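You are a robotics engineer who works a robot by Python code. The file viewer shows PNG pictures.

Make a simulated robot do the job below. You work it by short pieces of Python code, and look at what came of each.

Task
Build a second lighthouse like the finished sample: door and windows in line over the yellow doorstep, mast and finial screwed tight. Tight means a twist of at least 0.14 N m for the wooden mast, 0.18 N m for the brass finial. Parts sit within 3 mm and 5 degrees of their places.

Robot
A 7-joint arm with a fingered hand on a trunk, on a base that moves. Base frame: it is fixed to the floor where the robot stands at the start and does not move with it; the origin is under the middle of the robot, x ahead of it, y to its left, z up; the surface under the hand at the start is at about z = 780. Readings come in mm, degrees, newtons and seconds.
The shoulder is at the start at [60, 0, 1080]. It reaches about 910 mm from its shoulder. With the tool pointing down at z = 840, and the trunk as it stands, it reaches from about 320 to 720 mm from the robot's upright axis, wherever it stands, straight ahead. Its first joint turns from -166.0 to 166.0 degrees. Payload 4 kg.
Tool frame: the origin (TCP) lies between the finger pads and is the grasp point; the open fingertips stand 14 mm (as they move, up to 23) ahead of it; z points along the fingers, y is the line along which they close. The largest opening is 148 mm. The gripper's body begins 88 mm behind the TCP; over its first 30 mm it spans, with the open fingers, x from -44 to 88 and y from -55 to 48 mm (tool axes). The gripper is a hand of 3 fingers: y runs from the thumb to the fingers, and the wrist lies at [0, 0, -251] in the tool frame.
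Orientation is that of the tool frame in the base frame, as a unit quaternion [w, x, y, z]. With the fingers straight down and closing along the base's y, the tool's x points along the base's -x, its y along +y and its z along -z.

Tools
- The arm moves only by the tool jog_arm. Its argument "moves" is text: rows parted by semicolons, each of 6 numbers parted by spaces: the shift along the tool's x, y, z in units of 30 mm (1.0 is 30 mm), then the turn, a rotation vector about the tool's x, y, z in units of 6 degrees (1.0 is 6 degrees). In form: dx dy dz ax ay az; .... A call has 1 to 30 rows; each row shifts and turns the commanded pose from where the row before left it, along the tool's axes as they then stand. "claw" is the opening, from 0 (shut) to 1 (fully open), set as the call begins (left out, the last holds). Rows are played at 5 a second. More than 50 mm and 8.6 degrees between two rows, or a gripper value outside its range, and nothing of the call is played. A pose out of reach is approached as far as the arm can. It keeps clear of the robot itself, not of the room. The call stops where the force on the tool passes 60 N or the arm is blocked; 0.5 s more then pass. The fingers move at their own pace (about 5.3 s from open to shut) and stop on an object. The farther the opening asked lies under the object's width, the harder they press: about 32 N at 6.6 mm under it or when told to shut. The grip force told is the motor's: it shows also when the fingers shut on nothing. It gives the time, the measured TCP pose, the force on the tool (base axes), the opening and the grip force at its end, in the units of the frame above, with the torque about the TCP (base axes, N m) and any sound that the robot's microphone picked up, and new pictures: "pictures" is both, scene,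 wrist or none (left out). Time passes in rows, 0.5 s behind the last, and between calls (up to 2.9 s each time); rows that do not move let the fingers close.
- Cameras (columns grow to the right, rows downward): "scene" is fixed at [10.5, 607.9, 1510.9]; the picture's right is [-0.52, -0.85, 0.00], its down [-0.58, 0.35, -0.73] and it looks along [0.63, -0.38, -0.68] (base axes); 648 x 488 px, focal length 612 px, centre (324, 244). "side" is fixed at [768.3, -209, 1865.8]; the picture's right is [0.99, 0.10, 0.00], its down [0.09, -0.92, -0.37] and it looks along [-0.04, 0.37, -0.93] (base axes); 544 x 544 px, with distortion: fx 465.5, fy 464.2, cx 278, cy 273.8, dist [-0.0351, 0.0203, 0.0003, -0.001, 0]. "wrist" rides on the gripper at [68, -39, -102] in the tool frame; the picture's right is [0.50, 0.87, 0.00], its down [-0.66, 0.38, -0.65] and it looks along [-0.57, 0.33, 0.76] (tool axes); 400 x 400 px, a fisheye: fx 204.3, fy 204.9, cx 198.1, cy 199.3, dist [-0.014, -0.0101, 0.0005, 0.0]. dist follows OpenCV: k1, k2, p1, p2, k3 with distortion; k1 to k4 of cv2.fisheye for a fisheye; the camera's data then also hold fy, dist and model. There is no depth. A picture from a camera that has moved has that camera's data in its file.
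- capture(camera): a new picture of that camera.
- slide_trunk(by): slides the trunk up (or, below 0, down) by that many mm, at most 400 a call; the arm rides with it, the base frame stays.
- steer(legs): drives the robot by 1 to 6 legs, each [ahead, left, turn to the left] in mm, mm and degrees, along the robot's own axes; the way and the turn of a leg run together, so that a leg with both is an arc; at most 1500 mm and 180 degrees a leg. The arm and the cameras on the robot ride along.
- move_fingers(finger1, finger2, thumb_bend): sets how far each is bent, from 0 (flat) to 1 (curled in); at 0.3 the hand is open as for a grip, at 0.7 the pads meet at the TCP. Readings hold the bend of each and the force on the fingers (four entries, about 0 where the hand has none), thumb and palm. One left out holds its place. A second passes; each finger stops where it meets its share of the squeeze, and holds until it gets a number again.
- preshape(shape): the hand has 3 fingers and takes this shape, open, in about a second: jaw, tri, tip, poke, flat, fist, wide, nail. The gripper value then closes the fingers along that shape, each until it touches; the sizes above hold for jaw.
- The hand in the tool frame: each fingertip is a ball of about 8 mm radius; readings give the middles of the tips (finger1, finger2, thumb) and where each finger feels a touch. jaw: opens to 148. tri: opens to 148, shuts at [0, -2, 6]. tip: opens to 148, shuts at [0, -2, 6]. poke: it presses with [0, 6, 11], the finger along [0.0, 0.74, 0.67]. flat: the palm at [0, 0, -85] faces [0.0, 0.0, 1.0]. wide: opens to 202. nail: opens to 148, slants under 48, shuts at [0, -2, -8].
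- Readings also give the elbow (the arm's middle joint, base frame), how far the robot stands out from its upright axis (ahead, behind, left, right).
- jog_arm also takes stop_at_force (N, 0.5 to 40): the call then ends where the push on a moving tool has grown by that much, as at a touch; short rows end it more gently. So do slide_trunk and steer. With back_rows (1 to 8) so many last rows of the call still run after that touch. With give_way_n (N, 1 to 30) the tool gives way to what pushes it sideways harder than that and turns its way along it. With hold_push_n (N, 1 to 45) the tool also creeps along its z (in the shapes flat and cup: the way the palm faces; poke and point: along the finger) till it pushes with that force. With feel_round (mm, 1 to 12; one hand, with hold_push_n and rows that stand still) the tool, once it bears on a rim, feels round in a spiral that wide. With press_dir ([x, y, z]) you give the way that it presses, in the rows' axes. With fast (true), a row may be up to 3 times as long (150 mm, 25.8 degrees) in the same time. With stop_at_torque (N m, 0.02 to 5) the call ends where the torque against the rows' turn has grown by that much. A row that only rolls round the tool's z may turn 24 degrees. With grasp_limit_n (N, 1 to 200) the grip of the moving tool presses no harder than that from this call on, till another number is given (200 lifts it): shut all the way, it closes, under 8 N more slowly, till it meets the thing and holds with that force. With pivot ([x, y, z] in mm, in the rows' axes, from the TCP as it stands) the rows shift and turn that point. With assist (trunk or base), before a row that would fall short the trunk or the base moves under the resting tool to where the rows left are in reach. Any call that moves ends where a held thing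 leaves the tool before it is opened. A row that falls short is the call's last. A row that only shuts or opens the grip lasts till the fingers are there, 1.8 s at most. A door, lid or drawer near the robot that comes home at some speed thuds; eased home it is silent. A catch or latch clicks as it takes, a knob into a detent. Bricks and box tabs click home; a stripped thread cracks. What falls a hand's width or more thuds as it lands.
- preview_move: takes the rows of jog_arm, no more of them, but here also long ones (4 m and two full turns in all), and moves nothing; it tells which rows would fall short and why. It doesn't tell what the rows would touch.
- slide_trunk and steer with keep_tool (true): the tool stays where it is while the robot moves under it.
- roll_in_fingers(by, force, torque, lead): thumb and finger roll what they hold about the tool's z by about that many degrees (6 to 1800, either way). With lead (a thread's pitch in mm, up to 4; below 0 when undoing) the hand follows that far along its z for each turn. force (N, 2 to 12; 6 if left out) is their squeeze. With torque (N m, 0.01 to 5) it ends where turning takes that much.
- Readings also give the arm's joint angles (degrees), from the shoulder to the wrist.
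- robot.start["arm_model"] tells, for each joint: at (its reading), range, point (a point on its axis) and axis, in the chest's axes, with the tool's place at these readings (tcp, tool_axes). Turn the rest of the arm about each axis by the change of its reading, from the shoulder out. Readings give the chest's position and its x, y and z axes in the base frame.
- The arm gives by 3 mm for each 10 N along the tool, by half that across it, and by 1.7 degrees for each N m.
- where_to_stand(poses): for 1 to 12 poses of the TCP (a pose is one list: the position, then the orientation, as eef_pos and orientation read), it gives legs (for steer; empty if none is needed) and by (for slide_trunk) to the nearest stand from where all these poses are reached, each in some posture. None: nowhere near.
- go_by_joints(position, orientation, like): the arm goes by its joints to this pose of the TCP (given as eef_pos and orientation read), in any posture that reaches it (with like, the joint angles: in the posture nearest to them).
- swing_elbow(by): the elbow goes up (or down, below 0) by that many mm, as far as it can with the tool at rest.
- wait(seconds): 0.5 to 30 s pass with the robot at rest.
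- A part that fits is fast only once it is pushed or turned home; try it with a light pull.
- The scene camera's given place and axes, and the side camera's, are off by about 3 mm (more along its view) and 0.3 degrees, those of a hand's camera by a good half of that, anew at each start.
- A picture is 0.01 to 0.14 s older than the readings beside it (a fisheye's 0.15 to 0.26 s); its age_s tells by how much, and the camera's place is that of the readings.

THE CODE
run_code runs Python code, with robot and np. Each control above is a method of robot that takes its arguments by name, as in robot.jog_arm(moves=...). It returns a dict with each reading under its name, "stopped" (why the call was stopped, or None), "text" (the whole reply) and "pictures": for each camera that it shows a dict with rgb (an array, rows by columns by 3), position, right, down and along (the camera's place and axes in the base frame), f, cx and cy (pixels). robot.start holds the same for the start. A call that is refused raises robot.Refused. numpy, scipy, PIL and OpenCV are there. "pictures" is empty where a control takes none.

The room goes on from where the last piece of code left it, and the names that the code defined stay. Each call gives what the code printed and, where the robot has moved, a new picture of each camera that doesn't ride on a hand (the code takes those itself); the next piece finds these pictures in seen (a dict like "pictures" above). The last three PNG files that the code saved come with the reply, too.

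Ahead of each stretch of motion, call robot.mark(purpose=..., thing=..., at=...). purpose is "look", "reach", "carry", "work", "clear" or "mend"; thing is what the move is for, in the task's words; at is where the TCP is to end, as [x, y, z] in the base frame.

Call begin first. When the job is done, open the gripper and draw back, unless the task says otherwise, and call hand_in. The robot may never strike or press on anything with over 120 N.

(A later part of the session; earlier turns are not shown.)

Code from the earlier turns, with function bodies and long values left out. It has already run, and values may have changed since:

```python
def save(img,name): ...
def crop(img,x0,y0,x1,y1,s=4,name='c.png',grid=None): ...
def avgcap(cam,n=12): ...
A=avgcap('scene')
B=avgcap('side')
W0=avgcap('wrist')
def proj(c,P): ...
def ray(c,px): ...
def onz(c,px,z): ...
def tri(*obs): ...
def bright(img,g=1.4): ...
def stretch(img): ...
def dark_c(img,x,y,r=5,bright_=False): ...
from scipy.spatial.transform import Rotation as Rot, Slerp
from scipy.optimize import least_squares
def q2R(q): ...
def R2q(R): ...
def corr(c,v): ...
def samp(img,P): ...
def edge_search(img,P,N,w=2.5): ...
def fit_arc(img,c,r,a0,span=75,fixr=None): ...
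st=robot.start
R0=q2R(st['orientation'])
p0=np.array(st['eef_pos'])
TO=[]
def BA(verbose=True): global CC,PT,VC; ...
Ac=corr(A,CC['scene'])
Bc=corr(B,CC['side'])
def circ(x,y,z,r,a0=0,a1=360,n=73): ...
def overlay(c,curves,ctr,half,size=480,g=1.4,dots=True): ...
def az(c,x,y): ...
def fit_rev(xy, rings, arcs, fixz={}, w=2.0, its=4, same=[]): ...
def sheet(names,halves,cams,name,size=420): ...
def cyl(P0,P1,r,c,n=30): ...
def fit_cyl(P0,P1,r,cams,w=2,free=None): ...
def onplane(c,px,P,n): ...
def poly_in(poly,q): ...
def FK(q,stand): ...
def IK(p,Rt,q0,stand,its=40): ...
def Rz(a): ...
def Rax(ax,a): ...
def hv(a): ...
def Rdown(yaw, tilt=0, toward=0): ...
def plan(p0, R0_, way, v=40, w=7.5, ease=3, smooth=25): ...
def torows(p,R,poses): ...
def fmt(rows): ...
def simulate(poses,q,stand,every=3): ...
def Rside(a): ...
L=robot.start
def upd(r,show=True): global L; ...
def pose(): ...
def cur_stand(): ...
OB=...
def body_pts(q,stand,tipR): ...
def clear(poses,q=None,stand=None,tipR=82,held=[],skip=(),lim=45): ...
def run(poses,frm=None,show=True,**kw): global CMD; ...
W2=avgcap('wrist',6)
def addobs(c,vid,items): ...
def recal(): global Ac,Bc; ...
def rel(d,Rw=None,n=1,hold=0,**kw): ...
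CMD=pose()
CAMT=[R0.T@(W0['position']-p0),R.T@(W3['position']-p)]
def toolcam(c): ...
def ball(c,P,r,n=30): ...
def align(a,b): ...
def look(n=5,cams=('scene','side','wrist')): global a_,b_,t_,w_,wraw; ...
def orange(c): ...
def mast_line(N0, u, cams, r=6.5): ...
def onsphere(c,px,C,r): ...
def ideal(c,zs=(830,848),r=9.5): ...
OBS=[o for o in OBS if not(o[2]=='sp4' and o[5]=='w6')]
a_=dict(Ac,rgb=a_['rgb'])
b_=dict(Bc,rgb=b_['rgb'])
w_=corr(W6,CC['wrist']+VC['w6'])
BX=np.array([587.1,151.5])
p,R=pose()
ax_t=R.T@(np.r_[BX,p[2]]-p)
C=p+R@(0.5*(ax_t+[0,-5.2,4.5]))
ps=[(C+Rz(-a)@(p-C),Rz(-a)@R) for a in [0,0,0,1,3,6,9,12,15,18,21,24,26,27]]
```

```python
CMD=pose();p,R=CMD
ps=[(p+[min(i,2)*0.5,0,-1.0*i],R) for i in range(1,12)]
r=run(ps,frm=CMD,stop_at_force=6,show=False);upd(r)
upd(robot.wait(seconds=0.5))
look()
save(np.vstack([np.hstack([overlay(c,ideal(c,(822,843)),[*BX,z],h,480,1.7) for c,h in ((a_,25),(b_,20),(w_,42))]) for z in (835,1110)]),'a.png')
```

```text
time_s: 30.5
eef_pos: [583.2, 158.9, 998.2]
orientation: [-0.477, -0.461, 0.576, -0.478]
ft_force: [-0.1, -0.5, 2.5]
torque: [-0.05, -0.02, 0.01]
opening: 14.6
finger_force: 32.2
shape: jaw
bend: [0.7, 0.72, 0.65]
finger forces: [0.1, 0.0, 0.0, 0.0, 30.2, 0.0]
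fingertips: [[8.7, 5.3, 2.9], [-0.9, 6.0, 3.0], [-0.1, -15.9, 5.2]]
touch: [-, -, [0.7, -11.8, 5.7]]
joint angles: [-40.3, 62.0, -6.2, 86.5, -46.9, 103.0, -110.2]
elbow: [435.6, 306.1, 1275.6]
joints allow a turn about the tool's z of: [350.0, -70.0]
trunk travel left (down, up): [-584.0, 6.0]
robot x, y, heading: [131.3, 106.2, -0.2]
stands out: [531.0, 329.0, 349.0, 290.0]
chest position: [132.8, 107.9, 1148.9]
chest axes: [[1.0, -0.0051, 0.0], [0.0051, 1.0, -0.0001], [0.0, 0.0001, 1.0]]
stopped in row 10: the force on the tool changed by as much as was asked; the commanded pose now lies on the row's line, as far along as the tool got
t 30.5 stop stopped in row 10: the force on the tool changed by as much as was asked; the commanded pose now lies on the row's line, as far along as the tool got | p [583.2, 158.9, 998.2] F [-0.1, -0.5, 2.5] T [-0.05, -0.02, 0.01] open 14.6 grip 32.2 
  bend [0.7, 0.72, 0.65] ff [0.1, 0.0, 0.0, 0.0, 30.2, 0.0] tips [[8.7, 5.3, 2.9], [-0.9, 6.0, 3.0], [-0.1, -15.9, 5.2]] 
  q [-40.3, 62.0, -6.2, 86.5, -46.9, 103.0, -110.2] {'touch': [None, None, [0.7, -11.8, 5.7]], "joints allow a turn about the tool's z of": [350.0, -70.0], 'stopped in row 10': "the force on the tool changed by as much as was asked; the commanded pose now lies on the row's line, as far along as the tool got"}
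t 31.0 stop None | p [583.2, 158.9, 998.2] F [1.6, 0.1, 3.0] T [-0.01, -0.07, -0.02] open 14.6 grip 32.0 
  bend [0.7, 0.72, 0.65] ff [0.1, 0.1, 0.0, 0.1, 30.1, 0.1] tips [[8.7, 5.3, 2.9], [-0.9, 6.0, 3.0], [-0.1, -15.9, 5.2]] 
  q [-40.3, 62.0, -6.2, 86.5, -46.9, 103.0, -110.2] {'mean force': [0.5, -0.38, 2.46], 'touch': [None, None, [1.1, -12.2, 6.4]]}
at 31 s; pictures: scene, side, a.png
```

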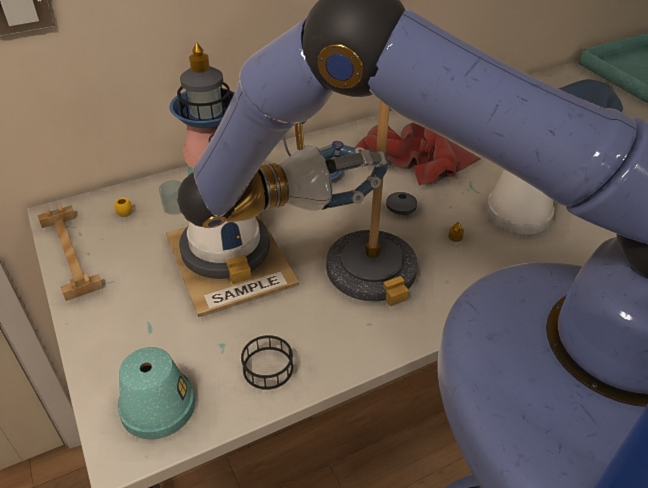

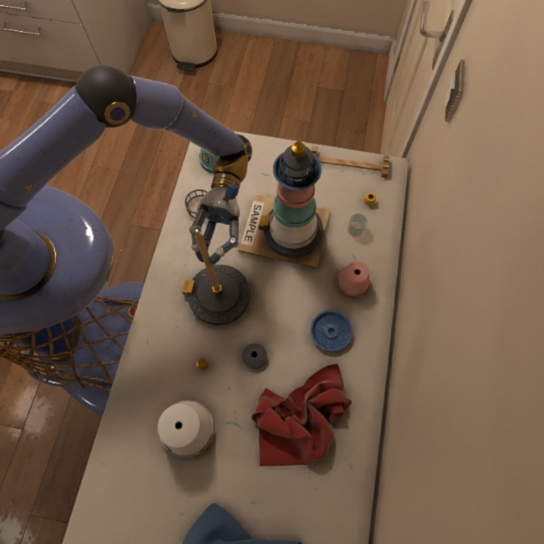

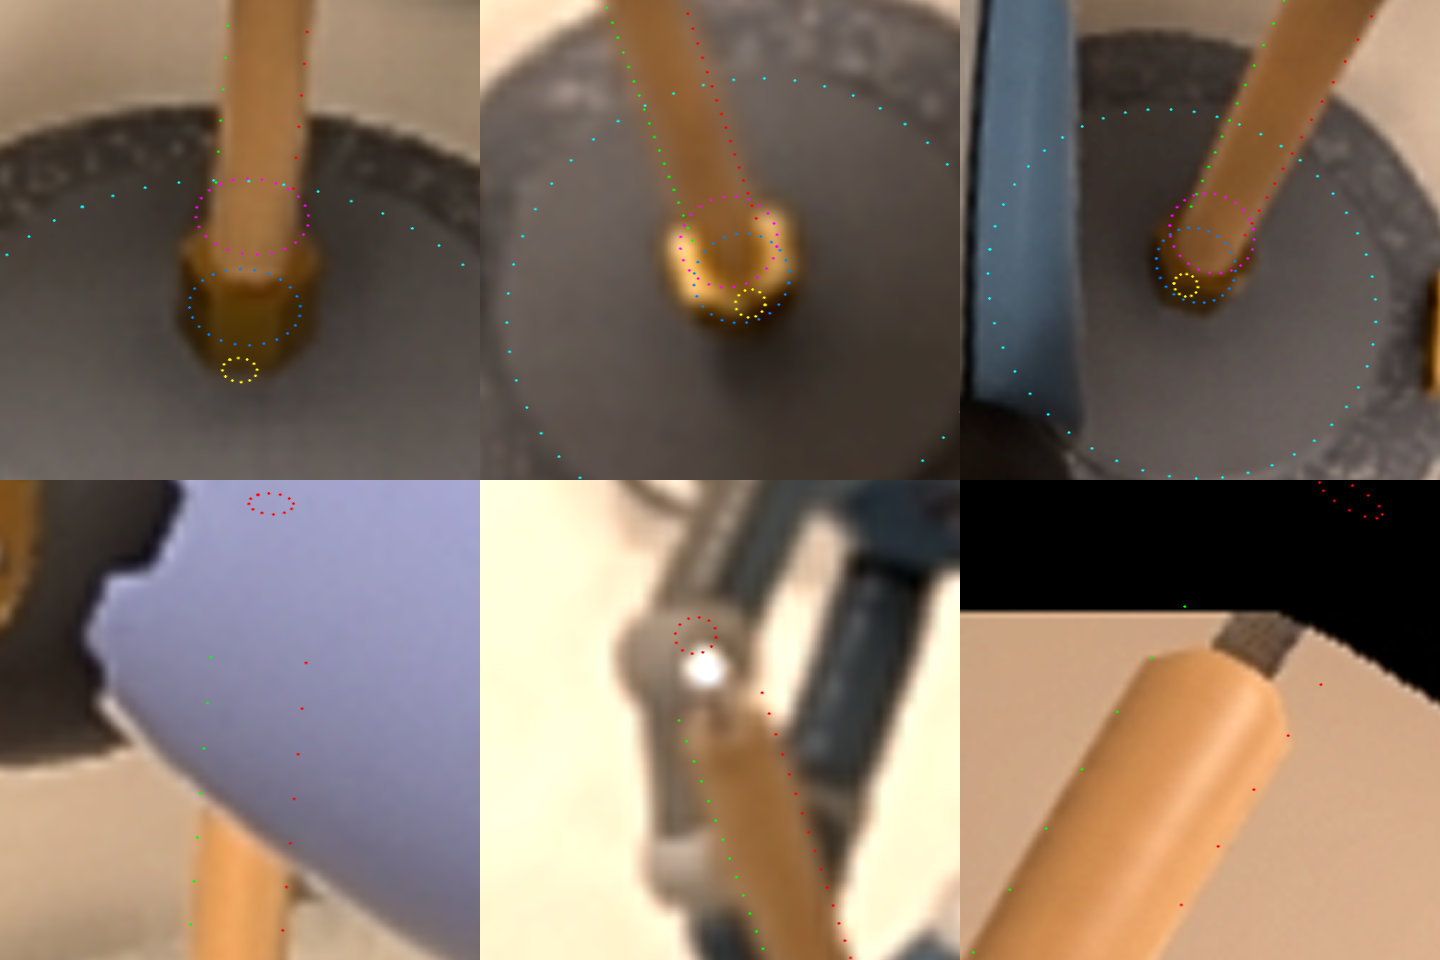

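```python
CMD=pose()
robot.mark(purpose='reach',thing='top of the wooden mast',at=[*BX,1103])
rel([0,0,0.4],hold=2,claw=0.17)
look()
save(np.vstack([np.hstack([overlay(c,ideal(c,(814,835)),[*BX,z],h,480,1.7) for c,h in ((a_,25),(b_,20),(w_,42))]) for z in (835,1110)]),'a.png')
```

```text
t 32.8 stop None | p [584.2, 159.2, 998.6] F [0.7, 0.0, 0.3] T [0.01, -0.03, 0.03] open 21.4 grip 0.1 
  bend [0.68, 0.7, 0.63] ff [0.1, 0.3, 0.1, 0.0, 0.8, 0.1] tips [[13.6, 6.8, 2.9], [-6.0, 9.0, 3.5], [-0.3, -19.8, 5.2]] 
  q [-40.3, 61.9, -6.2, 86.5, -46.9, 103.0, -110.3] {'mean force': [0.68, -0.02, -0.15], 'touch': [None, None, [1.5, -11.9, 5.8]], "joints allow a turn about the tool's z of": [350.0, -70.0]}
  err [1.  0.3 0. ] [ 0.107 -0.011  0.121]
at 33 s; pictures: scene, side, a.png
```

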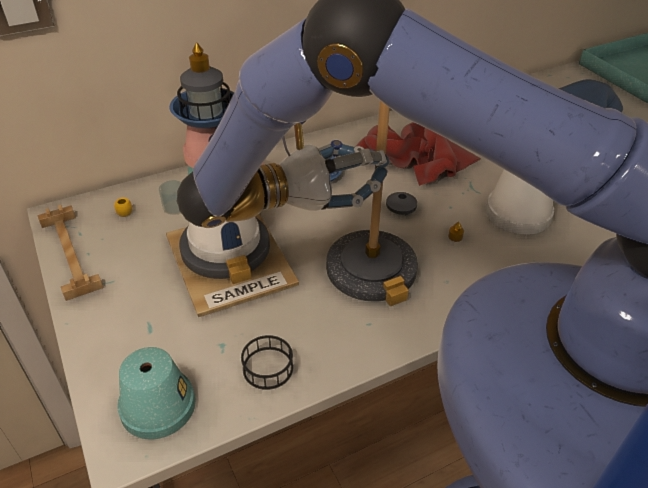

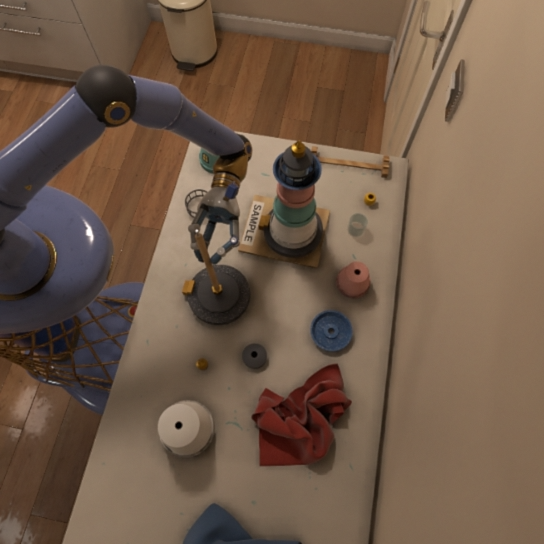

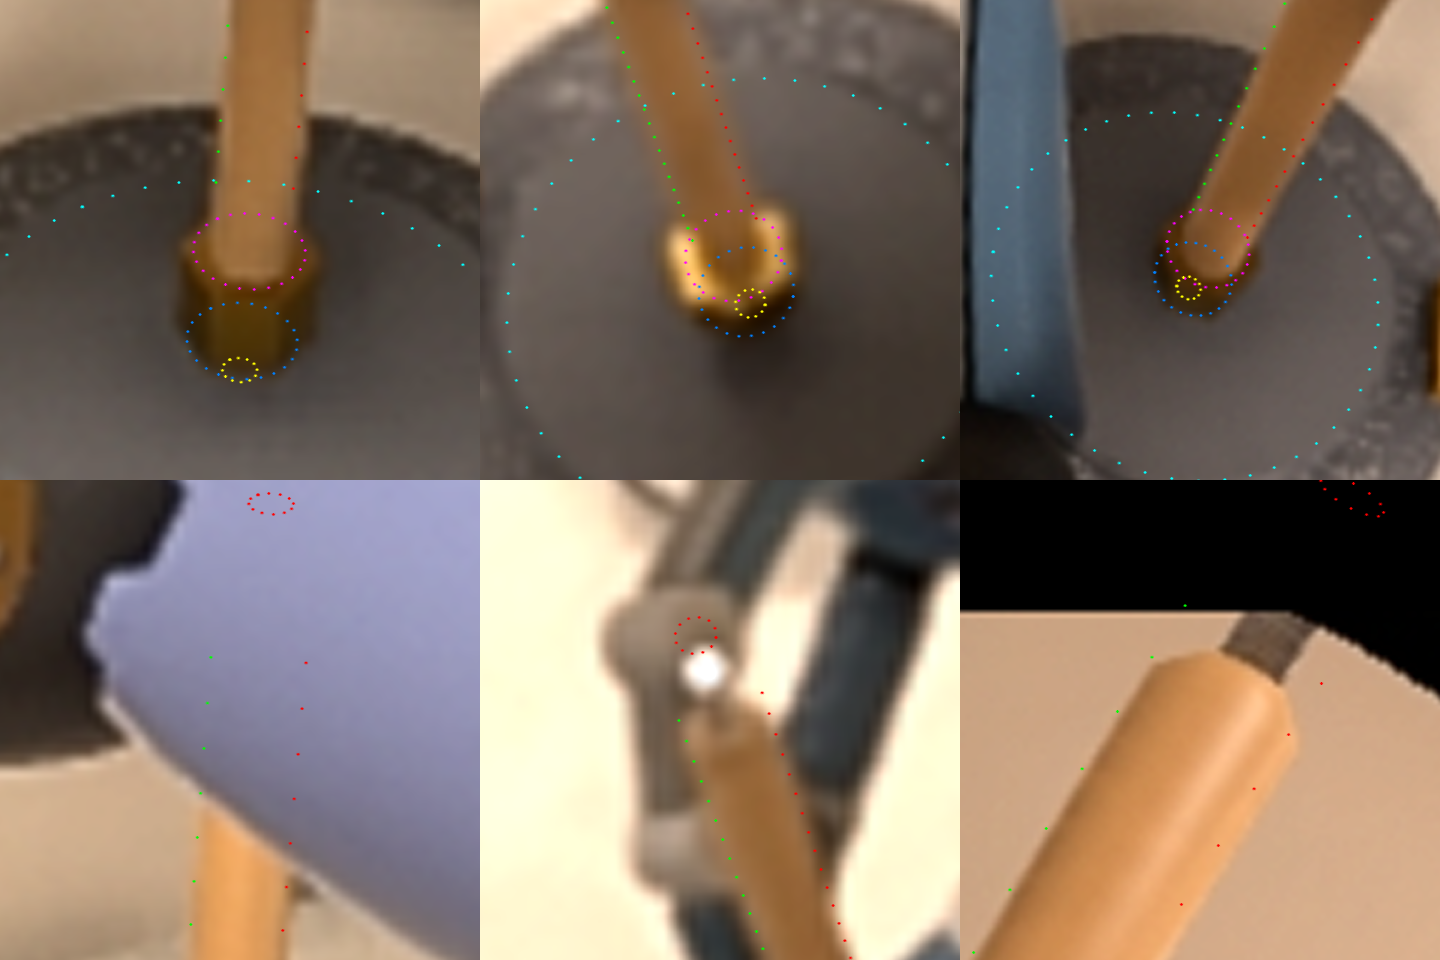

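```python
p,R=pose()
OB['mast']=[(*BX,7,1131)]
Rt=Rdown(72);sl=Slerp([0,1],Rot.from_matrix([R,Rt]))
ps=[(p,R)]*2+plan(p,R,[(p-35*R[:,2]+[0,0,10],None),((590,205,1110),sl(.3).as_matrix()),((588,175,1170),sl(.7).as_matrix()),((*BX,1165),sl(.95).as_matrix()),((*BX,1148),Rt)],v=30,w=8,smooth=15)
clear(ps[4:],tipR=32,lim=80);pv=robot.preview_move(moves=fmt(torows(p,R,ps)))['text'];print(pv)
```

```text
rows 13 ikerr 0.0 qend [  -8.    8.   -2.  103.    0.   69. -156.] qmin [ -42.    8.   -5.   82.  -46.   69. -156.] qmax [  -8.   60.    1.  103.    0.  107. -113.] {'sample': (44, 'hand', 1), 'mast': (17, 'fing', 12)}
every row is in reach
fingertips at the last pose, as now bent (base frame): [[575.0, 142.0, 1144.0], [579.0, 160.0, 1144.0], [604.0, 146.0, 1142.0]]
at 33 s; pictures: scene, side
```

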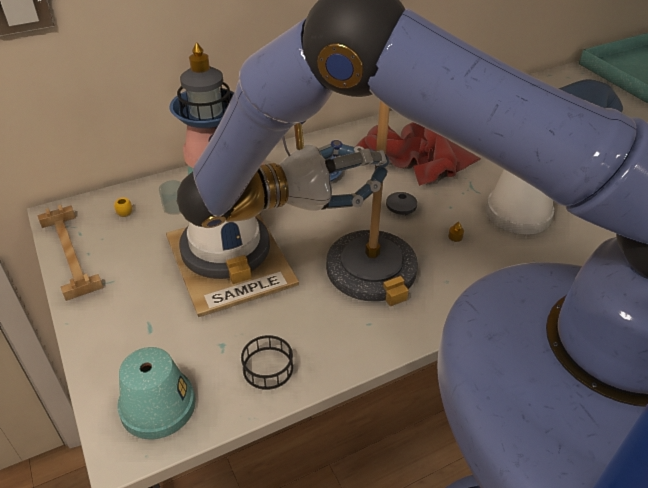

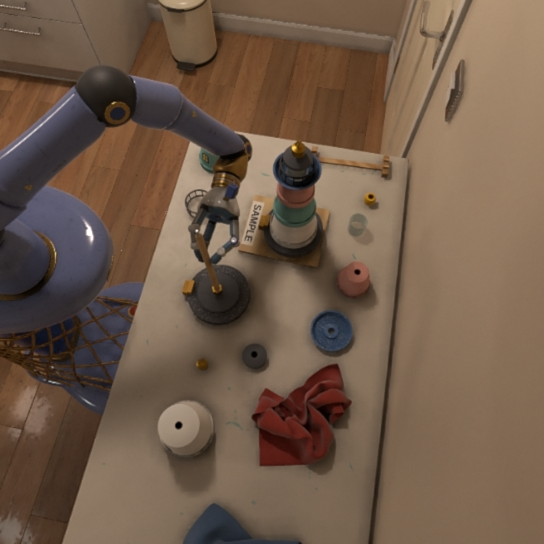

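```python
Rt=Rdown(78);sl=Slerp([0,1],Rot.from_matrix([R,Rt]))
ps=[(p,R)]+plan(p,R,[(p-35*R[:,2]+[0,0,10],None),((590,210,1110),sl(.3).as_matrix()),((588,180,1175),sl(.7).as_matrix()),((*BX,1168),sl(.95).as_matrix()),((*BX,1148),Rt)],v=26,w=7,smooth=12)
run(ps,claw=0.3)
look()
save(overlay(w_,ideal(w_,(814,835))[:-1]+[circ(*BX,1130,2.5,n=13),np.array(list(PT.values()))],w_['position']+w_['along']*100,200,1200,1.3),'a.png')
```

```text
t 37.2 stop None | p [585.4, 152.9, 1146.7] F [0.9, 0.6, 0.0] T [0.03, -0.01, -0.04] open 44.1 grip 0.0 
  bend [0.58, 0.58, 0.58] ff [0.0, 0.0, 0.1, 0.1, 0.1, 0.0] tips [[26.6, 15.2, 6.1], [-25.4, 15.2, 6.0], [-0.3, -29.5, 6.1]] 
  q [-11.7, 7.5, -5.2, 103.4, 0.5, 69.1, -161.6] {"joints allow a turn about the tool's z of": [340.0, -10.0]}
  err [-1.7  1.4 -1.3] [-0.25  -0.055 -0.501]
at 37 s; pictures: scene, side, a.png
```

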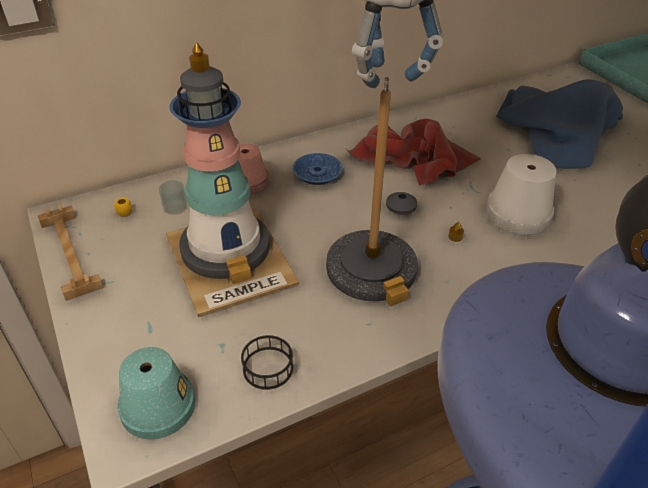

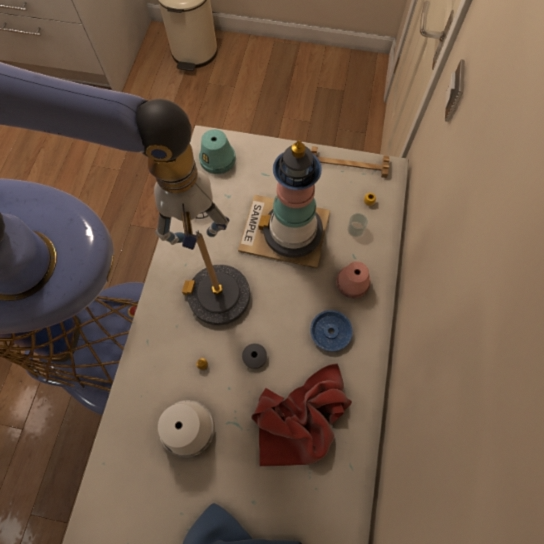

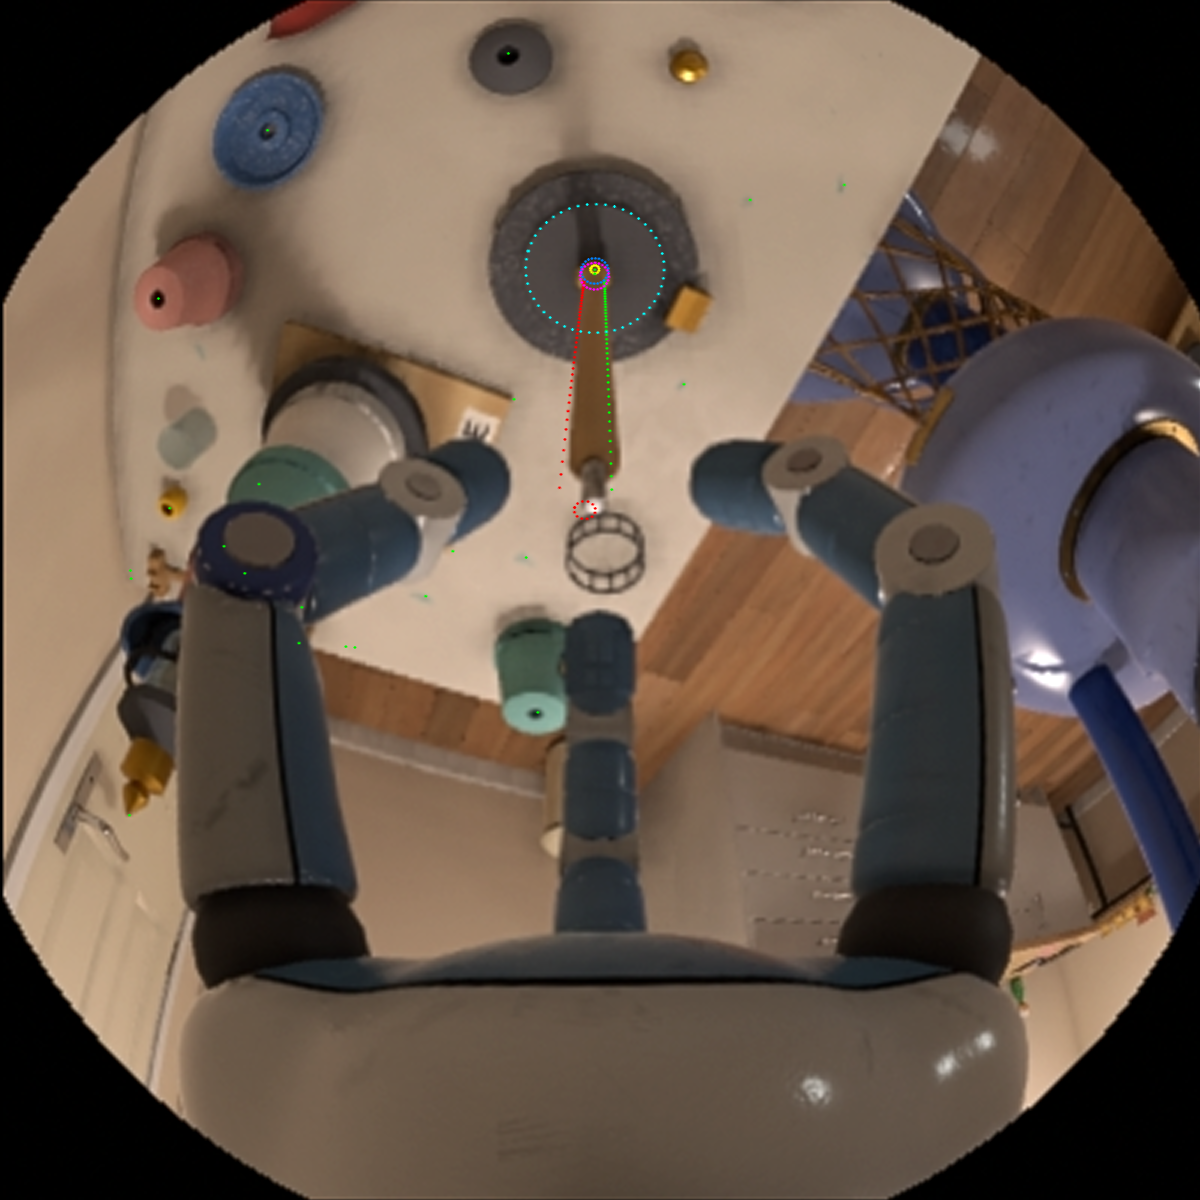

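```python
W7=wraw
addobs(W7,'w7',[('sp6',5,.4),('sp4',4,.3),('sp5',4,.3),('saucer',4,.4),('roof',6,.3),('pink',5,.3),('teal',5,.3),('bead',3,.4),('sp1',5,.6),('sp2',5,.6)])
BA();recal();print(VC)
def relook():
    global a_,b_,w_,t_
    a_=dict(Ac,rgb=a_['rgb']);b_=dict(Bc,rgb=b_['rgb']);w_=corr(wraw,CC['wrist']);t_=toolcam(wraw)
relook();w_=corr(W7,CC['wrist']+VC['w7'])
print(np.array(CAMT),np.mean(CAMT,0),t_['position'])
p,R=pose();print('tcp by camera',w_['position']-R@t_['position'],p)
save(np.hstack([crop(bright(a_['rgb']),360,55,420,115,10,None,10),crop(bright(w_['rgb']),170,140,230,200,10,None,10)]),'a.png')
```

```text
sp6 [279.948  61.142] [-1.206  0.556]
sp4 [248.583  66.148] [-1.081  0.6  ]
sp5 [226.506 127.532] [-0.85   0.312]
saucer [87.684 42.866] [-0.553  1.161]
roof [167.963  17.261] [0.004 1.034]
pink [51.306 99.039] [-0.153  0.276]
teal [177.77  236.924] [-0.784  0.588]
bead [ 55.061 168.85 ] [-0.871  0.515]
sp1 [173.896 185.354] [-1.056  0.414]
sp2 [140.41 198.18] [-1.119  0.586]
  tip scene [1.542 0.15 ]
{'scene': array([ 3.343,  0.519, -1.434,  0.041,  0.435, -0.044]), 'side': array([ 0.476, -0.495, -1.646,  0.013,  0.023, -0.249]), 'wrist': array([ 1.749,  0.463, -1.938, -0.091,  0.234, -0.053])} table 781.6486318878146 cost 28.098614148961794
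bead [944.466 459.634 808.849]
board1 [615.618 276.496 789.327]
board2 [636.657 443.087 789.506]
board3 [840.935 418.363 790.627]
corner [1051.075  611.779  781.656]
nut [1020.162  563.814  812.234]
pink [911.658 221.378 853.802]
r1 [788.674 554.445 803.236]
r2 [794.203 614.118 802.967]
roof [691.335  10.489 808.095]
sampletip [ 749.362  343.76  1160.868]
saucer [864.835  89.871 792.796]
sp1 [566.521 435.412 781.647]
sp2 [656.318 515.445 781.665]
sp3 [642.444 -68.92  781.656]
sp4 [495.897  63.042 781.628]
sp5 [488.09  224.408 781.636]
sp6 [433.551  18.13  781.618]
sp7 [869.145 548.573 781.637]
sp8 [893.907 516.735 781.654]
sp9 [730.527 621.403 781.705]
stb [586.691 152.116 809.64 ]
stud [586.559 152.272 825.825]
teal [519.027 552.809 869.546]
white [ 564.37  -165.711  886.878]
wt [732.852 587.219 813.465]
{'w0': array([-0.209, -0.105, -0.047, -0.008, -0.019,  0.012]), 'w1': array([-0.279,  0.189, -0.05 , -0.034, -0.053,  0.035]), 'w2': array([-0.837, -0.011,  0.206, -0.014, -0.011, -0.035]), 'w3': array([ 0.916, -0.326,  0.194,  0.015,  0.012,  0.021]), 'w6': array([ 0.29 ,  0.235, -0.099, -0.011,  0.032, -0.043]), 'w7': array([ 0.341,  0.063, -0.28 ,  0.039,  0.075,  0.001])}
[[  65.7    -37.7   -104.5  ]
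 [  66.253  -39.565 -102.658]
 [  67.196  -37.95  -104.033]
 [  68.296  -40.115 -102.079]
 [  68.897  -41.441 -102.917]
 [  68.483  -39.432 -103.257]
 [  69.392  -39.946 -102.911]
 [  68.725  -40.53  -102.833]
 [  67.586  -39.982 -103.874]
 [  67.881  -38.409 -103.872]
 [  68.385  -39.232 -104.15 ]] [  67.89   -39.482 -103.371] [  69.559  -38.424 -105.14 ]
tcp by camera [ 584.764  152.235 1147.729] [ 585.4  152.9 1146.7]
at 37 s; pictures: a.png
```

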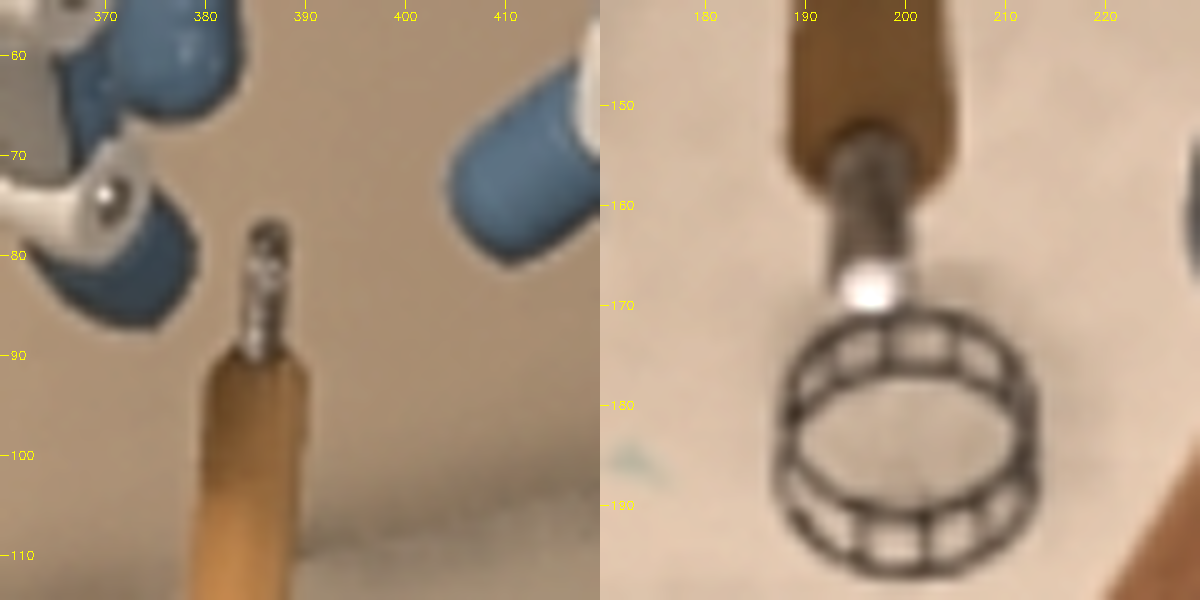

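```python
Tp,e=tri((a_,(386.3,77.7)),(w_,(196.7,167.6)));Wp,e2=tri((a_,(385.3,89.5)),(w_,(196.6,155.3)));print(Tp,e,Wp,e2)
BX=np.array([586.65,152.2])
def tcp_best():
    p,R=pose();return 0.5*p+0.5*(corr(wraw,CC['wrist'])['position']-R@t_['position']),R
p,R=tcp_best();print(p)
print('tool axis in wrist px',proj(t_,[[0,0,6],[0,0,17],[0,0,35]]))
MT=0.5*(Tp+Wp)[:2]
tgt=np.r_[MT,1104];print(tgt)
```

```text
[ 585.608  150.471 1130.704] [array([1.2 , 0.47]), array([-2.07,  1.19])] [ 586.007  150.063 1113.468] [array([1.28, 0.46]), array([-2.02,  1.14])]
[ 585.225  152.684 1147.088]
tool axis in wrist px [[195.114 180.26 ]
 [195.27  171.267]
 [195.494 158.791]]
[ 585.808  150.267 1104.   ]
at 37 s; pictures: none, as the robot has not moved
```

```python
STD={'w0':0,'w1':1,'w2':1,'w3':1,'w6':2,'w7':2};STC={0:(0,0),1:(150,418),2:(132,107)}
# visual fingertip centres in the wrist picture (tool frame constraints)
TT=[]
def addtips(c,tipsr,guess):
    out=[]
    for i,(g,a) in enumerate(guess):
        rr=8.8*c['f']/np.linalg.norm(np.array(tipsr[i])-[68,-39,-103]);cc,r=fit_arc(c['rgb'],g,rr,a,70,rr);out.append(cc);print(i,cc,r)
    TT.append((np.array(tipsr),np.array(out)))
addtips(W0,st['fingertips'],[((314.5,127.5),-115),((198,253),-90),((81,127),-65)])
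addtips(W2,[[27.7, 15.2, 6.0], [-28.0, 15.7, 6.4], [0.0, -31.5, 6.0]],[((246.5,159),180),((199.5,217),-90),((152,159),-20)])
def stand_tf(sid,v):
    Rs=Rz(v[2]);c=np.r_[STC[sid],0];return Rs,c-Rs@c+[v[0],v[1],0]
def tfcam(c,Rs,ts):
    d=dict(c);d['position']=Rs@c['position']+ts
    for k in('right','down','along'): d[k]=Rs@c[k]
    return d
def BA(verbose=True):
    global CC,PT,VC,SO
    names=sorted({o[2] for o in OBS});views=sorted({o[5] for o in OBS if o[5]});ns=len(STC)
    X0=[]
    for n in names:
        ob=[(o[1],o[3]) for o in OBS if o[2]==n]
        X0.append(PT[n] if n in PT else tri(*ob)[0] if len(ob)>1 else onz(*ob[0],780))
    ci={'scene':0,'side':1,'wrist':2};nv=len(views)
    T0=dict(W0);T0['position']=np.mean(CAMT,0)
    for k in('right','down','along'): T0[k]=R0.T@W0[k]
    def unpack(x): return x[:18].reshape(3,6),x[18],x[19:23].reshape(2,2),x[23:23+3*ns].reshape(-1,3),x[23+3*ns:23+3*ns+6*nv].reshape(-1,6),x[23+3*ns+6*nv:].reshape(-1,3)
    def res(x,show=False):
        cc,tz,to,so,vc,P=unpack(x);r=[];cache={}
        for cn,c,n,px,s,v in OBS:
            if id(c) not in cache:
                d=corr(c,cc[ci[cn]]+(vc[views.index(v)] if v else 0));cache[id(c)]=tfcam(d,*stand_tf(STD[v],so[STD[v]])) if v else d
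            e=proj(cache[id(c)],P[names.index(n)])[0]-px;r+=list(e/s)
            if show and np.abs(e/s).max()>2: print('  big',cn,v,n,e)
        for nm,c,i,px in TO:
            if nm=='wrist': continue
            t=np.array(st['fingertips'][i]);t=t+to[0,0]*np.r_[t[:2]/np.linalg.norm(t[:2]),0]+[0,0,to[0,1]]
            e=proj(corr(c,cc[ci[nm]]),p0+[1,.7,.9]+R0@t)[0]-px;r+=list(e/1.0)
            if show: print('  tip',nm,e)
        tc=corr(T0,cc[2])
        for j,(t,px) in enumerate(TT):
            t=t+to[j,0]*np.c_[t[:,:2]/np.linalg.norm(t[:,:2],axis=1)[:,None],np.zeros(3)]+[0,0,to[j,1]];e=proj(tc,t)-px;r+=list(e.ravel()/.7)
            if show: print('  wtip',e.ravel())
        r+=list(cc[0]/[3,3,5,.3,.3,.3])+list(cc[1]/[3,3,5,.3,.3,.3])+list(cc[2]/[1.8,1.8,3,.18,.18,.18])
        r+=list((vc/[.6,.6,.6,.07,.07,.07]).ravel())+list(so[0]/[.05,.05,.01])+list((so[1:]/[4,4,.4]).ravel())+list(((to-[[1,-2],[2.5,-1]])/1.5).ravel())
        r+=[(P[i][2]-tz)/0.2 for i,n in enumerate(names) if n.startswith('sp') or n=='corner']+[(tz-780)/2]
        return np.array(r)
    s=least_squares(res,np.r_[CC['scene'],CC['side'],CC['wrist'],780,1,-2,2.5,-1,np.zeros(3*ns+6*nv),np.ravel(X0)],loss='soft_l1',f_scale=2)
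    cc,tz,to,SO,vc,P=unpack(s.x);CC={k:cc[i] for k,i in ci.items()};PT=dict(zip(names,P));VC=dict(zip(views,vc))
    print('cost',s.cost,'stands',SO,'table',tz)
    if verbose:
        res(s.x,True);print(CC,to,VC)
        for n in names: print(n,PT[n])
BA();recal()
```

```text
0 [314.523 128.151] 13.257038385331164
1 [197.978 253.514] 9.280811507385167
2 [ 81.679 127.867] 13.316207236386198
0 [245.014 158.276] 14.026921004095053
1 [197.981 216.544] 11.573937332683848
2 [152.517 158.971] 13.9781594155132
cost 28.066565403774323 stands [[-0.001  0.     0.   ]
 [ 0.381 -0.167 -0.077]
 [-1.606 -2.977  0.054]] table 781.2535595353569
  tip scene [0.429 0.674]
  tip scene [-0.419 -0.524]
  tip side [-0.183 -0.517]
  tip side [-0.755  1.035]
  wtip [-0.132  0.883  0.563  0.143  0.449 -0.203]
  wtip [-0.35  -0.062 -0.212 -0.063 -0.511  0.107]
{'scene': array([ 2.687, -0.519,  1.901,  0.045,  0.514,  0.049]), 'side': array([ 0.635,  0.053, -0.521, -0.058,  0.069, -0.145]), 'wrist': array([-0.361,  0.782, -0.71 , -0.057,  0.177,  0.043])} [[ 1.885 -1.438]
 [ 1.919 -0.935]] {'w0': array([ 0.148, -0.116, -0.083, -0.013,  0.014,  0.013]), 'w1': array([-0.099,  0.189,  0.022, -0.043, -0.022,  0.022]), 'w2': array([-0.766, -0.152,  0.211, -0.008, -0.004, -0.039]), 'w3': array([ 0.965, -0.386,  0.084,  0.017,  0.014,  0.018]), 'w6': array([ 0.229,  0.125, -0.388, -0.002,  0.026, -0.024]), 'w7': array([-0.107, -0.203, -0.359,  0.068,  0.007,  0.005])}
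bead [945.878 456.906 808.533]
board1 [617.171 274.724 788.961]
board2 [638.569 441.019 789.123]
board3 [842.582 415.923 790.266]
corner [1052.824  608.531  781.263]
nut [1021.713  560.762  811.936]
pink [912.636 219.183 853.42 ]
r1 [790.935 551.921 802.61 ]
r2 [796.642 611.581 802.384]
roof [692.186   9.    807.685]
sampletip [ 750.692  341.71  1160.112]
saucer [865.633  87.918 792.347]
sp1 [568.492 433.496 781.253]
sp2 [658.34  513.224 781.272]
sp3 [643.234 -70.18  781.259]
sp4 [497.176  61.85  781.236]
sp5 [489.698 222.993 781.248]
sp6 [434.867  17.098 781.221]
sp7 [871.186 545.84  781.238]
sp8 [895.798 513.981 781.259]
sp9 [732.971 619.009 781.298]
stb [587.74  150.614 809.477]
stud [587.919 150.775 825.383]
teal [521.367 550.832 869.02 ]
white [ 565.036 -166.611  886.225]
wt [735.199 584.871 812.917]
at 37 s; pictures: none, as the robot has not moved
```

```python
SID=2
def W(c,vid=None): return tfcam(corr(c,CC['wrist']+(VC[vid] if vid else 0)),*stand_tf(STD[vid] if vid else SID,SO[STD[vid] if vid else SID]))
def toread(P):
    Rs,ts=stand_tf(SID,SO[SID]);return Rs.T@(np.array(P,float)-ts)
def totrue(P):
    Rs,ts=stand_tf(SID,SO[SID]);return Rs@np.array(P,float)+ts
def look(n=5,cams=('scene','side','wrist')):
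    global a_,b_,w_,t_,wraw
    if 'scene' in cams: a_=corr(avgcap('scene',n),CC['scene'])
    if 'side' in cams: b_=corr(avgcap('side',n),CC['side'])
    if 'wrist' in cams:
        wraw=avgcap('wrist',n);p,R=pose();CAMT.append(R.T@(wraw['position']-p));w_=W(wraw);t_=toolcam(wraw)
def relook():
    global a_,b_,w_,t_
    a_=dict(Ac,rgb=a_['rgb']);b_=dict(Bc,rgb=b_['rgb']);w_=W(wraw);t_=toolcam(wraw)
relook();w_=W(W7,'w7')
Tp,e=tri((a_,(386.3,77.7)),(w_,(196.7,167.6)));Wp,e2=tri((a_,(385.3,89.5)),(w_,(196.6,155.3)));print(Tp,e,Wp,e2)
p,R=pose();pc=w_['position']-R@t_['position'];print('tcp true',pc,totrue(p))
BX=np.array([587.9,150.7])
d=np.r_[0.5*(Tp+Wp)[:2],1104]-pc;print(d)
```

```text
[ 586.511  149.235 1130.054] [array([1.2 , 0.47]), array([-2.06,  1.18])] [ 586.923  148.82  1112.846] [array([1.28, 0.46]), array([-2.01,  1.14])]
tcp true [ 583.687  149.61  1147.621] [ 583.75   150.352 1146.7  ]
[  3.03   -0.583 -43.621]
at 37 s; pictures: none, as the robot has not moved
```

```python
def vtips():
    t=np.array(L['fingertips']);return t+1.9*np.array([hv(30),hv(150),hv(270)])+[0,0,-1]
TW=[pc+R@t for t in vtips()]
cv=lambda c:[ball(c,t,8.8) for t in TW]+[circ(*BX,1130,2.5,n=13),*cyl(np.r_[BX,1000],np.r_[BX,1108],6.5,c,20)]
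save(np.hstack([overlay(c,cv(c),[*BX,1135],h,520,1.5) for c,h in ((a_,40),(b_,32),(w_,80))]),'a.png')
print([proj(a_,t) for t in TW],fit_arc(a_['rgb'],(411,73.5),7,150,80),fit_arc(a_['rgb'],(373,80.5),7,40,70),fit_arc(a_['rgb'],(377,60),6.5,70,60))
```

```text
[array([[414.776,  72.461]]), array([[374.687,  79.209]]), array([[379.491,  59.586]])] (array([411.495,  73.517]), np.float64(7.217901718853598)) (array([372.112,  80.324]), np.float64(7.188889560400868)) (array([376.513,  59.383]), np.float64(7.627306466794574))
at 37 s; pictures: a.png
```

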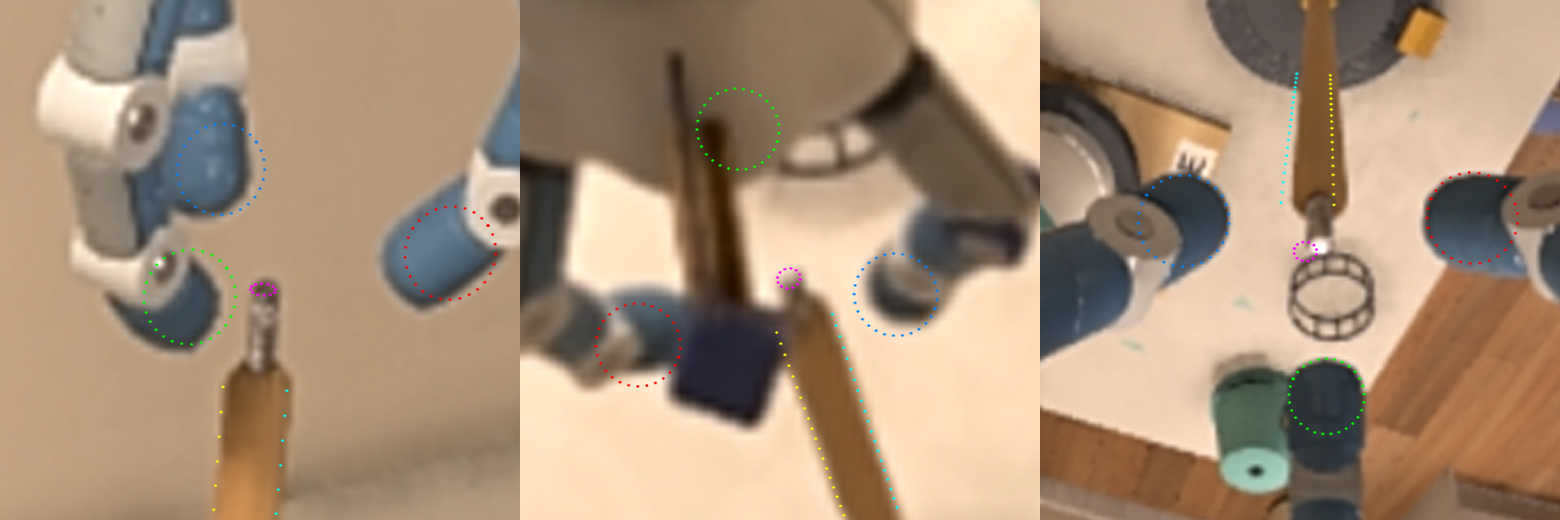

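```python
import inspect
A7=dict(A,rgb=a_['rgb'])
OBS+=[('scene',A,'mt',np.array([386.3,77.7]),.4,None),('wrist',W7,'mt',np.array([196.7,167.6]),.5,'w7'),('side',B,'mt',np.array([197.7,229.0]),3,None)]
OBS.pop()
TO2=[(i,np.array(px)) for i,px in enumerate([(411.5,73.5),(372.1,80.3),(376.5,59.6)])];TW2=[toread(totrue(p))+R@t for t in vtips()]
def BA(verbose=True):
    global CC,PT,VC,SO
    names=sorted({o[2] for o in OBS});views=sorted({o[5] for o in OBS if o[5]})
    X0=[]
    for n in names:
        ob=[(o[1],o[3]) for o in OBS if o[2]==n]
        X0.append(PT[n] if n in PT else tri(*ob)[0] if len(ob)>1 else onz(*ob[0],780))
    ci={'scene':0,'side':1,'wrist':2};nv=len(views)
    T0=dict(W0);T0['position']=np.mean(CAMT,0)
    for k in('right','down','along'): T0[k]=R0.T@W0[k]
    def unpack(x): return x[:18].reshape(3,6),x[18],x[19:23].reshape(2,2),x[23:23+6*nv].reshape(-1,6),x[23+6*nv:].reshape(-1,3)
    def res(x,show=False):
        cc,tz,to,vc,P=unpack(x);r=[];cache={}
        for cn,c,n,px,s,v in OBS:
            if id(c) not in cache: cache[id(c)]=corr(c,cc[ci[cn]]+(vc[views.index(v)] if v else 0))
            e=proj(cache[id(c)],P[names.index(n)])[0]-px;r+=list(e/s)
            if show and np.abs(e/s).max()>2: print('  big',cn,v,n,e)
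        for nm,c,i,px in TO:
            if nm=='wrist': continue
            t=np.array(st['fingertips'][i]);t=t+to[0,0]*np.r_[t[:2]/np.linalg.norm(t[:2]),0]+[0,0,to[0,1]]
            e=proj(corr(c,cc[ci[nm]]),p0+[1,.7,.9]+R0@t)[0]-px;r+=list(e/1.0)
            if show: print('  tip',nm,e)
        for i,px in TO2:
            e=proj(corr(A,cc[0]),TW2[i])[0]-px;r+=list(e/1.2)
            if show: print('  tip2',e)
        tc=corr(T0,cc[2])
        for j,(t,px) in enumerate(TT):
            t=t+to[j,0]*np.c_[t[:,:2]/np.linalg.norm(t[:,:2],axis=1)[:,None],np.zeros(3)]+[0,0,to[j,1]];e=proj(tc,t)-px;r+=list(e.ravel()/.7)
            if show: print('  wtip',e.ravel())
        r+=list(cc[0]/[3,3,5,.3,.3,.3])+list(cc[1]/[3,3,5,.3,.3,.3])+list(cc[2]/[1.8,1.8,3,.18,.18,.18])
        r+=list((vc/[.7,.7,.7,.2,.2,.2]).ravel())+list(((to-[[1,-2],[2.5,-1]])/1.5).ravel())
        r+=[(P[i][2]-tz)/0.2 for i,n in enumerate(names) if n.startswith('sp') or n=='corner']+[(tz-780)/2]
        return np.array(r)
    s=least_squares(res,np.r_[CC['scene'],CC['side'],CC['wrist'],780,1,-2,2.5,-1,np.zeros(6*nv),np.ravel(X0)],loss='soft_l1',f_scale=2)
    cc,tz,to,vc,P=unpack(s.x);CC={k:cc[i] for k,i in ci.items()};PT=dict(zip(names,P));VC=dict(zip(views,vc));SO=np.zeros((3,3))
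    print('cost',s.cost,'table',tz)
    if verbose:
        res(s.x,True);print(CC,to,VC)
        for n in names: print(n,PT[n])
BA();recal();relook();w_=W(W7,'w7');pc=w_['position']-R@t_['position'];print(pc,p)
```

```text
cost 27.69152136153 table 780.8980515364541
  tip scene [0.421 0.44 ]
  tip scene [-0.226 -0.689]
  tip side [-0.305 -0.276]
  tip side [-0.828  1.214]
  tip2 [ 0.432 -0.503]
  tip2 [-0.294 -0.535]
  tip2 [0.289 0.506]
  wtip [-0.092  0.776  0.581  0.136  0.447 -0.324]
  wtip [-0.293 -0.072 -0.173 -0.052 -0.447  0.105]
{'scene': array([ 3.475, -0.639,  1.427,  0.01 ,  0.446,  0.042]), 'side': array([ 0.424, -0.474, -0.311, -0.064,  0.087, -0.154]), 'wrist': array([-0.501,  0.804, -0.395, -0.035,  0.219,  0.058])} [[ 1.775 -1.338]
 [ 1.842 -0.93 ]] {'w0': array([ 0.159, -0.241, -0.064, -0.039,  0.05 ,  0.039]), 'w1': array([-0.17 , -0.111,  0.015, -0.114, -0.127,  0.081]), 'w2': array([-0.73 , -0.186,  0.218, -0.044, -0.057, -0.155]), 'w3': array([ 0.665, -0.319,  0.236,  0.076,  0.014,  0.033]), 'w6': array([ 0.377,  0.062, -0.187, -0.   ,  0.217, -0.147]), 'w7': array([-0.249,  0.359, -0.861,  0.248,  0.204,  0.094])}
bead [946.166 457.739 807.812]
board1 [617.148 275.271 788.602]
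board2 [638.559 441.624 788.763]
board3 [842.756 416.624 789.749]
corner [1052.964  609.731  780.905]
mt [ 586.934  150.387 1130.324]
nut [1021.981  561.769  811.44 ]
pink [912.749 219.928 852.969]
r1 [790.721 552.747 802.425]
r2 [796.333 612.394 802.17 ]
roof [692.368   9.549 807.13 ]
sampletip [ 750.605  342.124 1160.035]
saucer [865.85   88.633 791.705]
sp1 [568.499 434.036 780.895]
sp2 [658.366 513.797 780.91 ]
sp3 [643.273 -69.608 780.89 ]
sp4 [497.133  62.351 780.877]
sp5 [489.649 223.53  780.897]
sp6 [434.751  17.593 780.87 ]
sp7 [871.164 546.824 780.884]
sp8 [895.902 514.972 780.9  ]
sp9 [732.647 619.773 780.964]
stb [587.939 151.248 808.846]
stud [587.895 151.269 825.019]
teal [521.446 551.372 868.445]
white [ 565.074 -166.122  885.979]
wt [734.955 585.607 812.719]
[ 585.369  152.274 1148.369] [ 585.4  152.9 1146.7]
at 37 s; pictures: none, as the robot has not moved
```

```python
BX=np.array([587.8,151.1])
robot.mark(purpose='reach',thing='top of the wooden mast',at=[587.3,150.7,1103])
Rn=Rot.from_matrix([R,Rt]).mean().as_matrix();pc=0.5*(pc+p)
run(plan(pc,Rn,[((587.3,150.7,1103),Rt)],v=20),frm=(pc,Rn),claw=0.2)
rel([0,0,0],hold=3,claw=0,grasp_limit_n=25)
look(3)
save(np.hstack([overlay(c,cv(c)[3:],[*BX,1115],h,520,1.5) for c,h in ((a_,40),(b_,32),(w_,80))]),'a.png')
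```

```text
t 38.7 stop None | p [588.1, 150.2, 1103.4] F [0.1, 0.2, -0.8] T [0.0, -0.02, 0.03] open 28.4 grip 0.0 
  bend [0.63, 0.62, 0.63] ff [0.0, 0.0, 0.0, 0.1, 0.1, 0.0] tips [[18.5, 11.5, 4.1], [-18.7, 10.6, 5.6], [0.0, -22.6, 5.9]] 
  q [-11.1, 10.2, -5.0, 108.1, 0.7, 61.7, -162.1] {"joints allow a turn about the tool's z of": [360.0, -10.0]}
  err [ 0.8 -0.5  0.4] [-0.25  -0.055 -0.501]
t 40.9 stop None | p [588.3, 151.5, 1102.0] F [0.3, -1.1, 0.1] T [-0.02, -0.04, 0.0] open 8.3 grip 17.7 
  bend [0.68, 0.68, 0.68] ff [15.9, 14.9, 0.0, 0.0, 16.3, 0.0] tips [[11.2, 6.3, 5.5], [-10.4, 6.2, 6.0], [-0.3, -10.7, 6.0]] 
  q [-11.0, 10.3, -4.9, 108.1, 0.9, 61.8, -162.6] {'mean force': [0.56, -0.24, 0.18], 'touch': [[5.9, 3.5, 6.5], [-6.4, 3.6, 6.2], [-0.7, -6.1, 5.9]], "joints allow a turn about the tool's z of": [360.0, -10.0]}
  err [ 1.   0.8 -1. ] [-0.233  0.106  0.071]
at 41 s; pictures: scene, side, a.png
```

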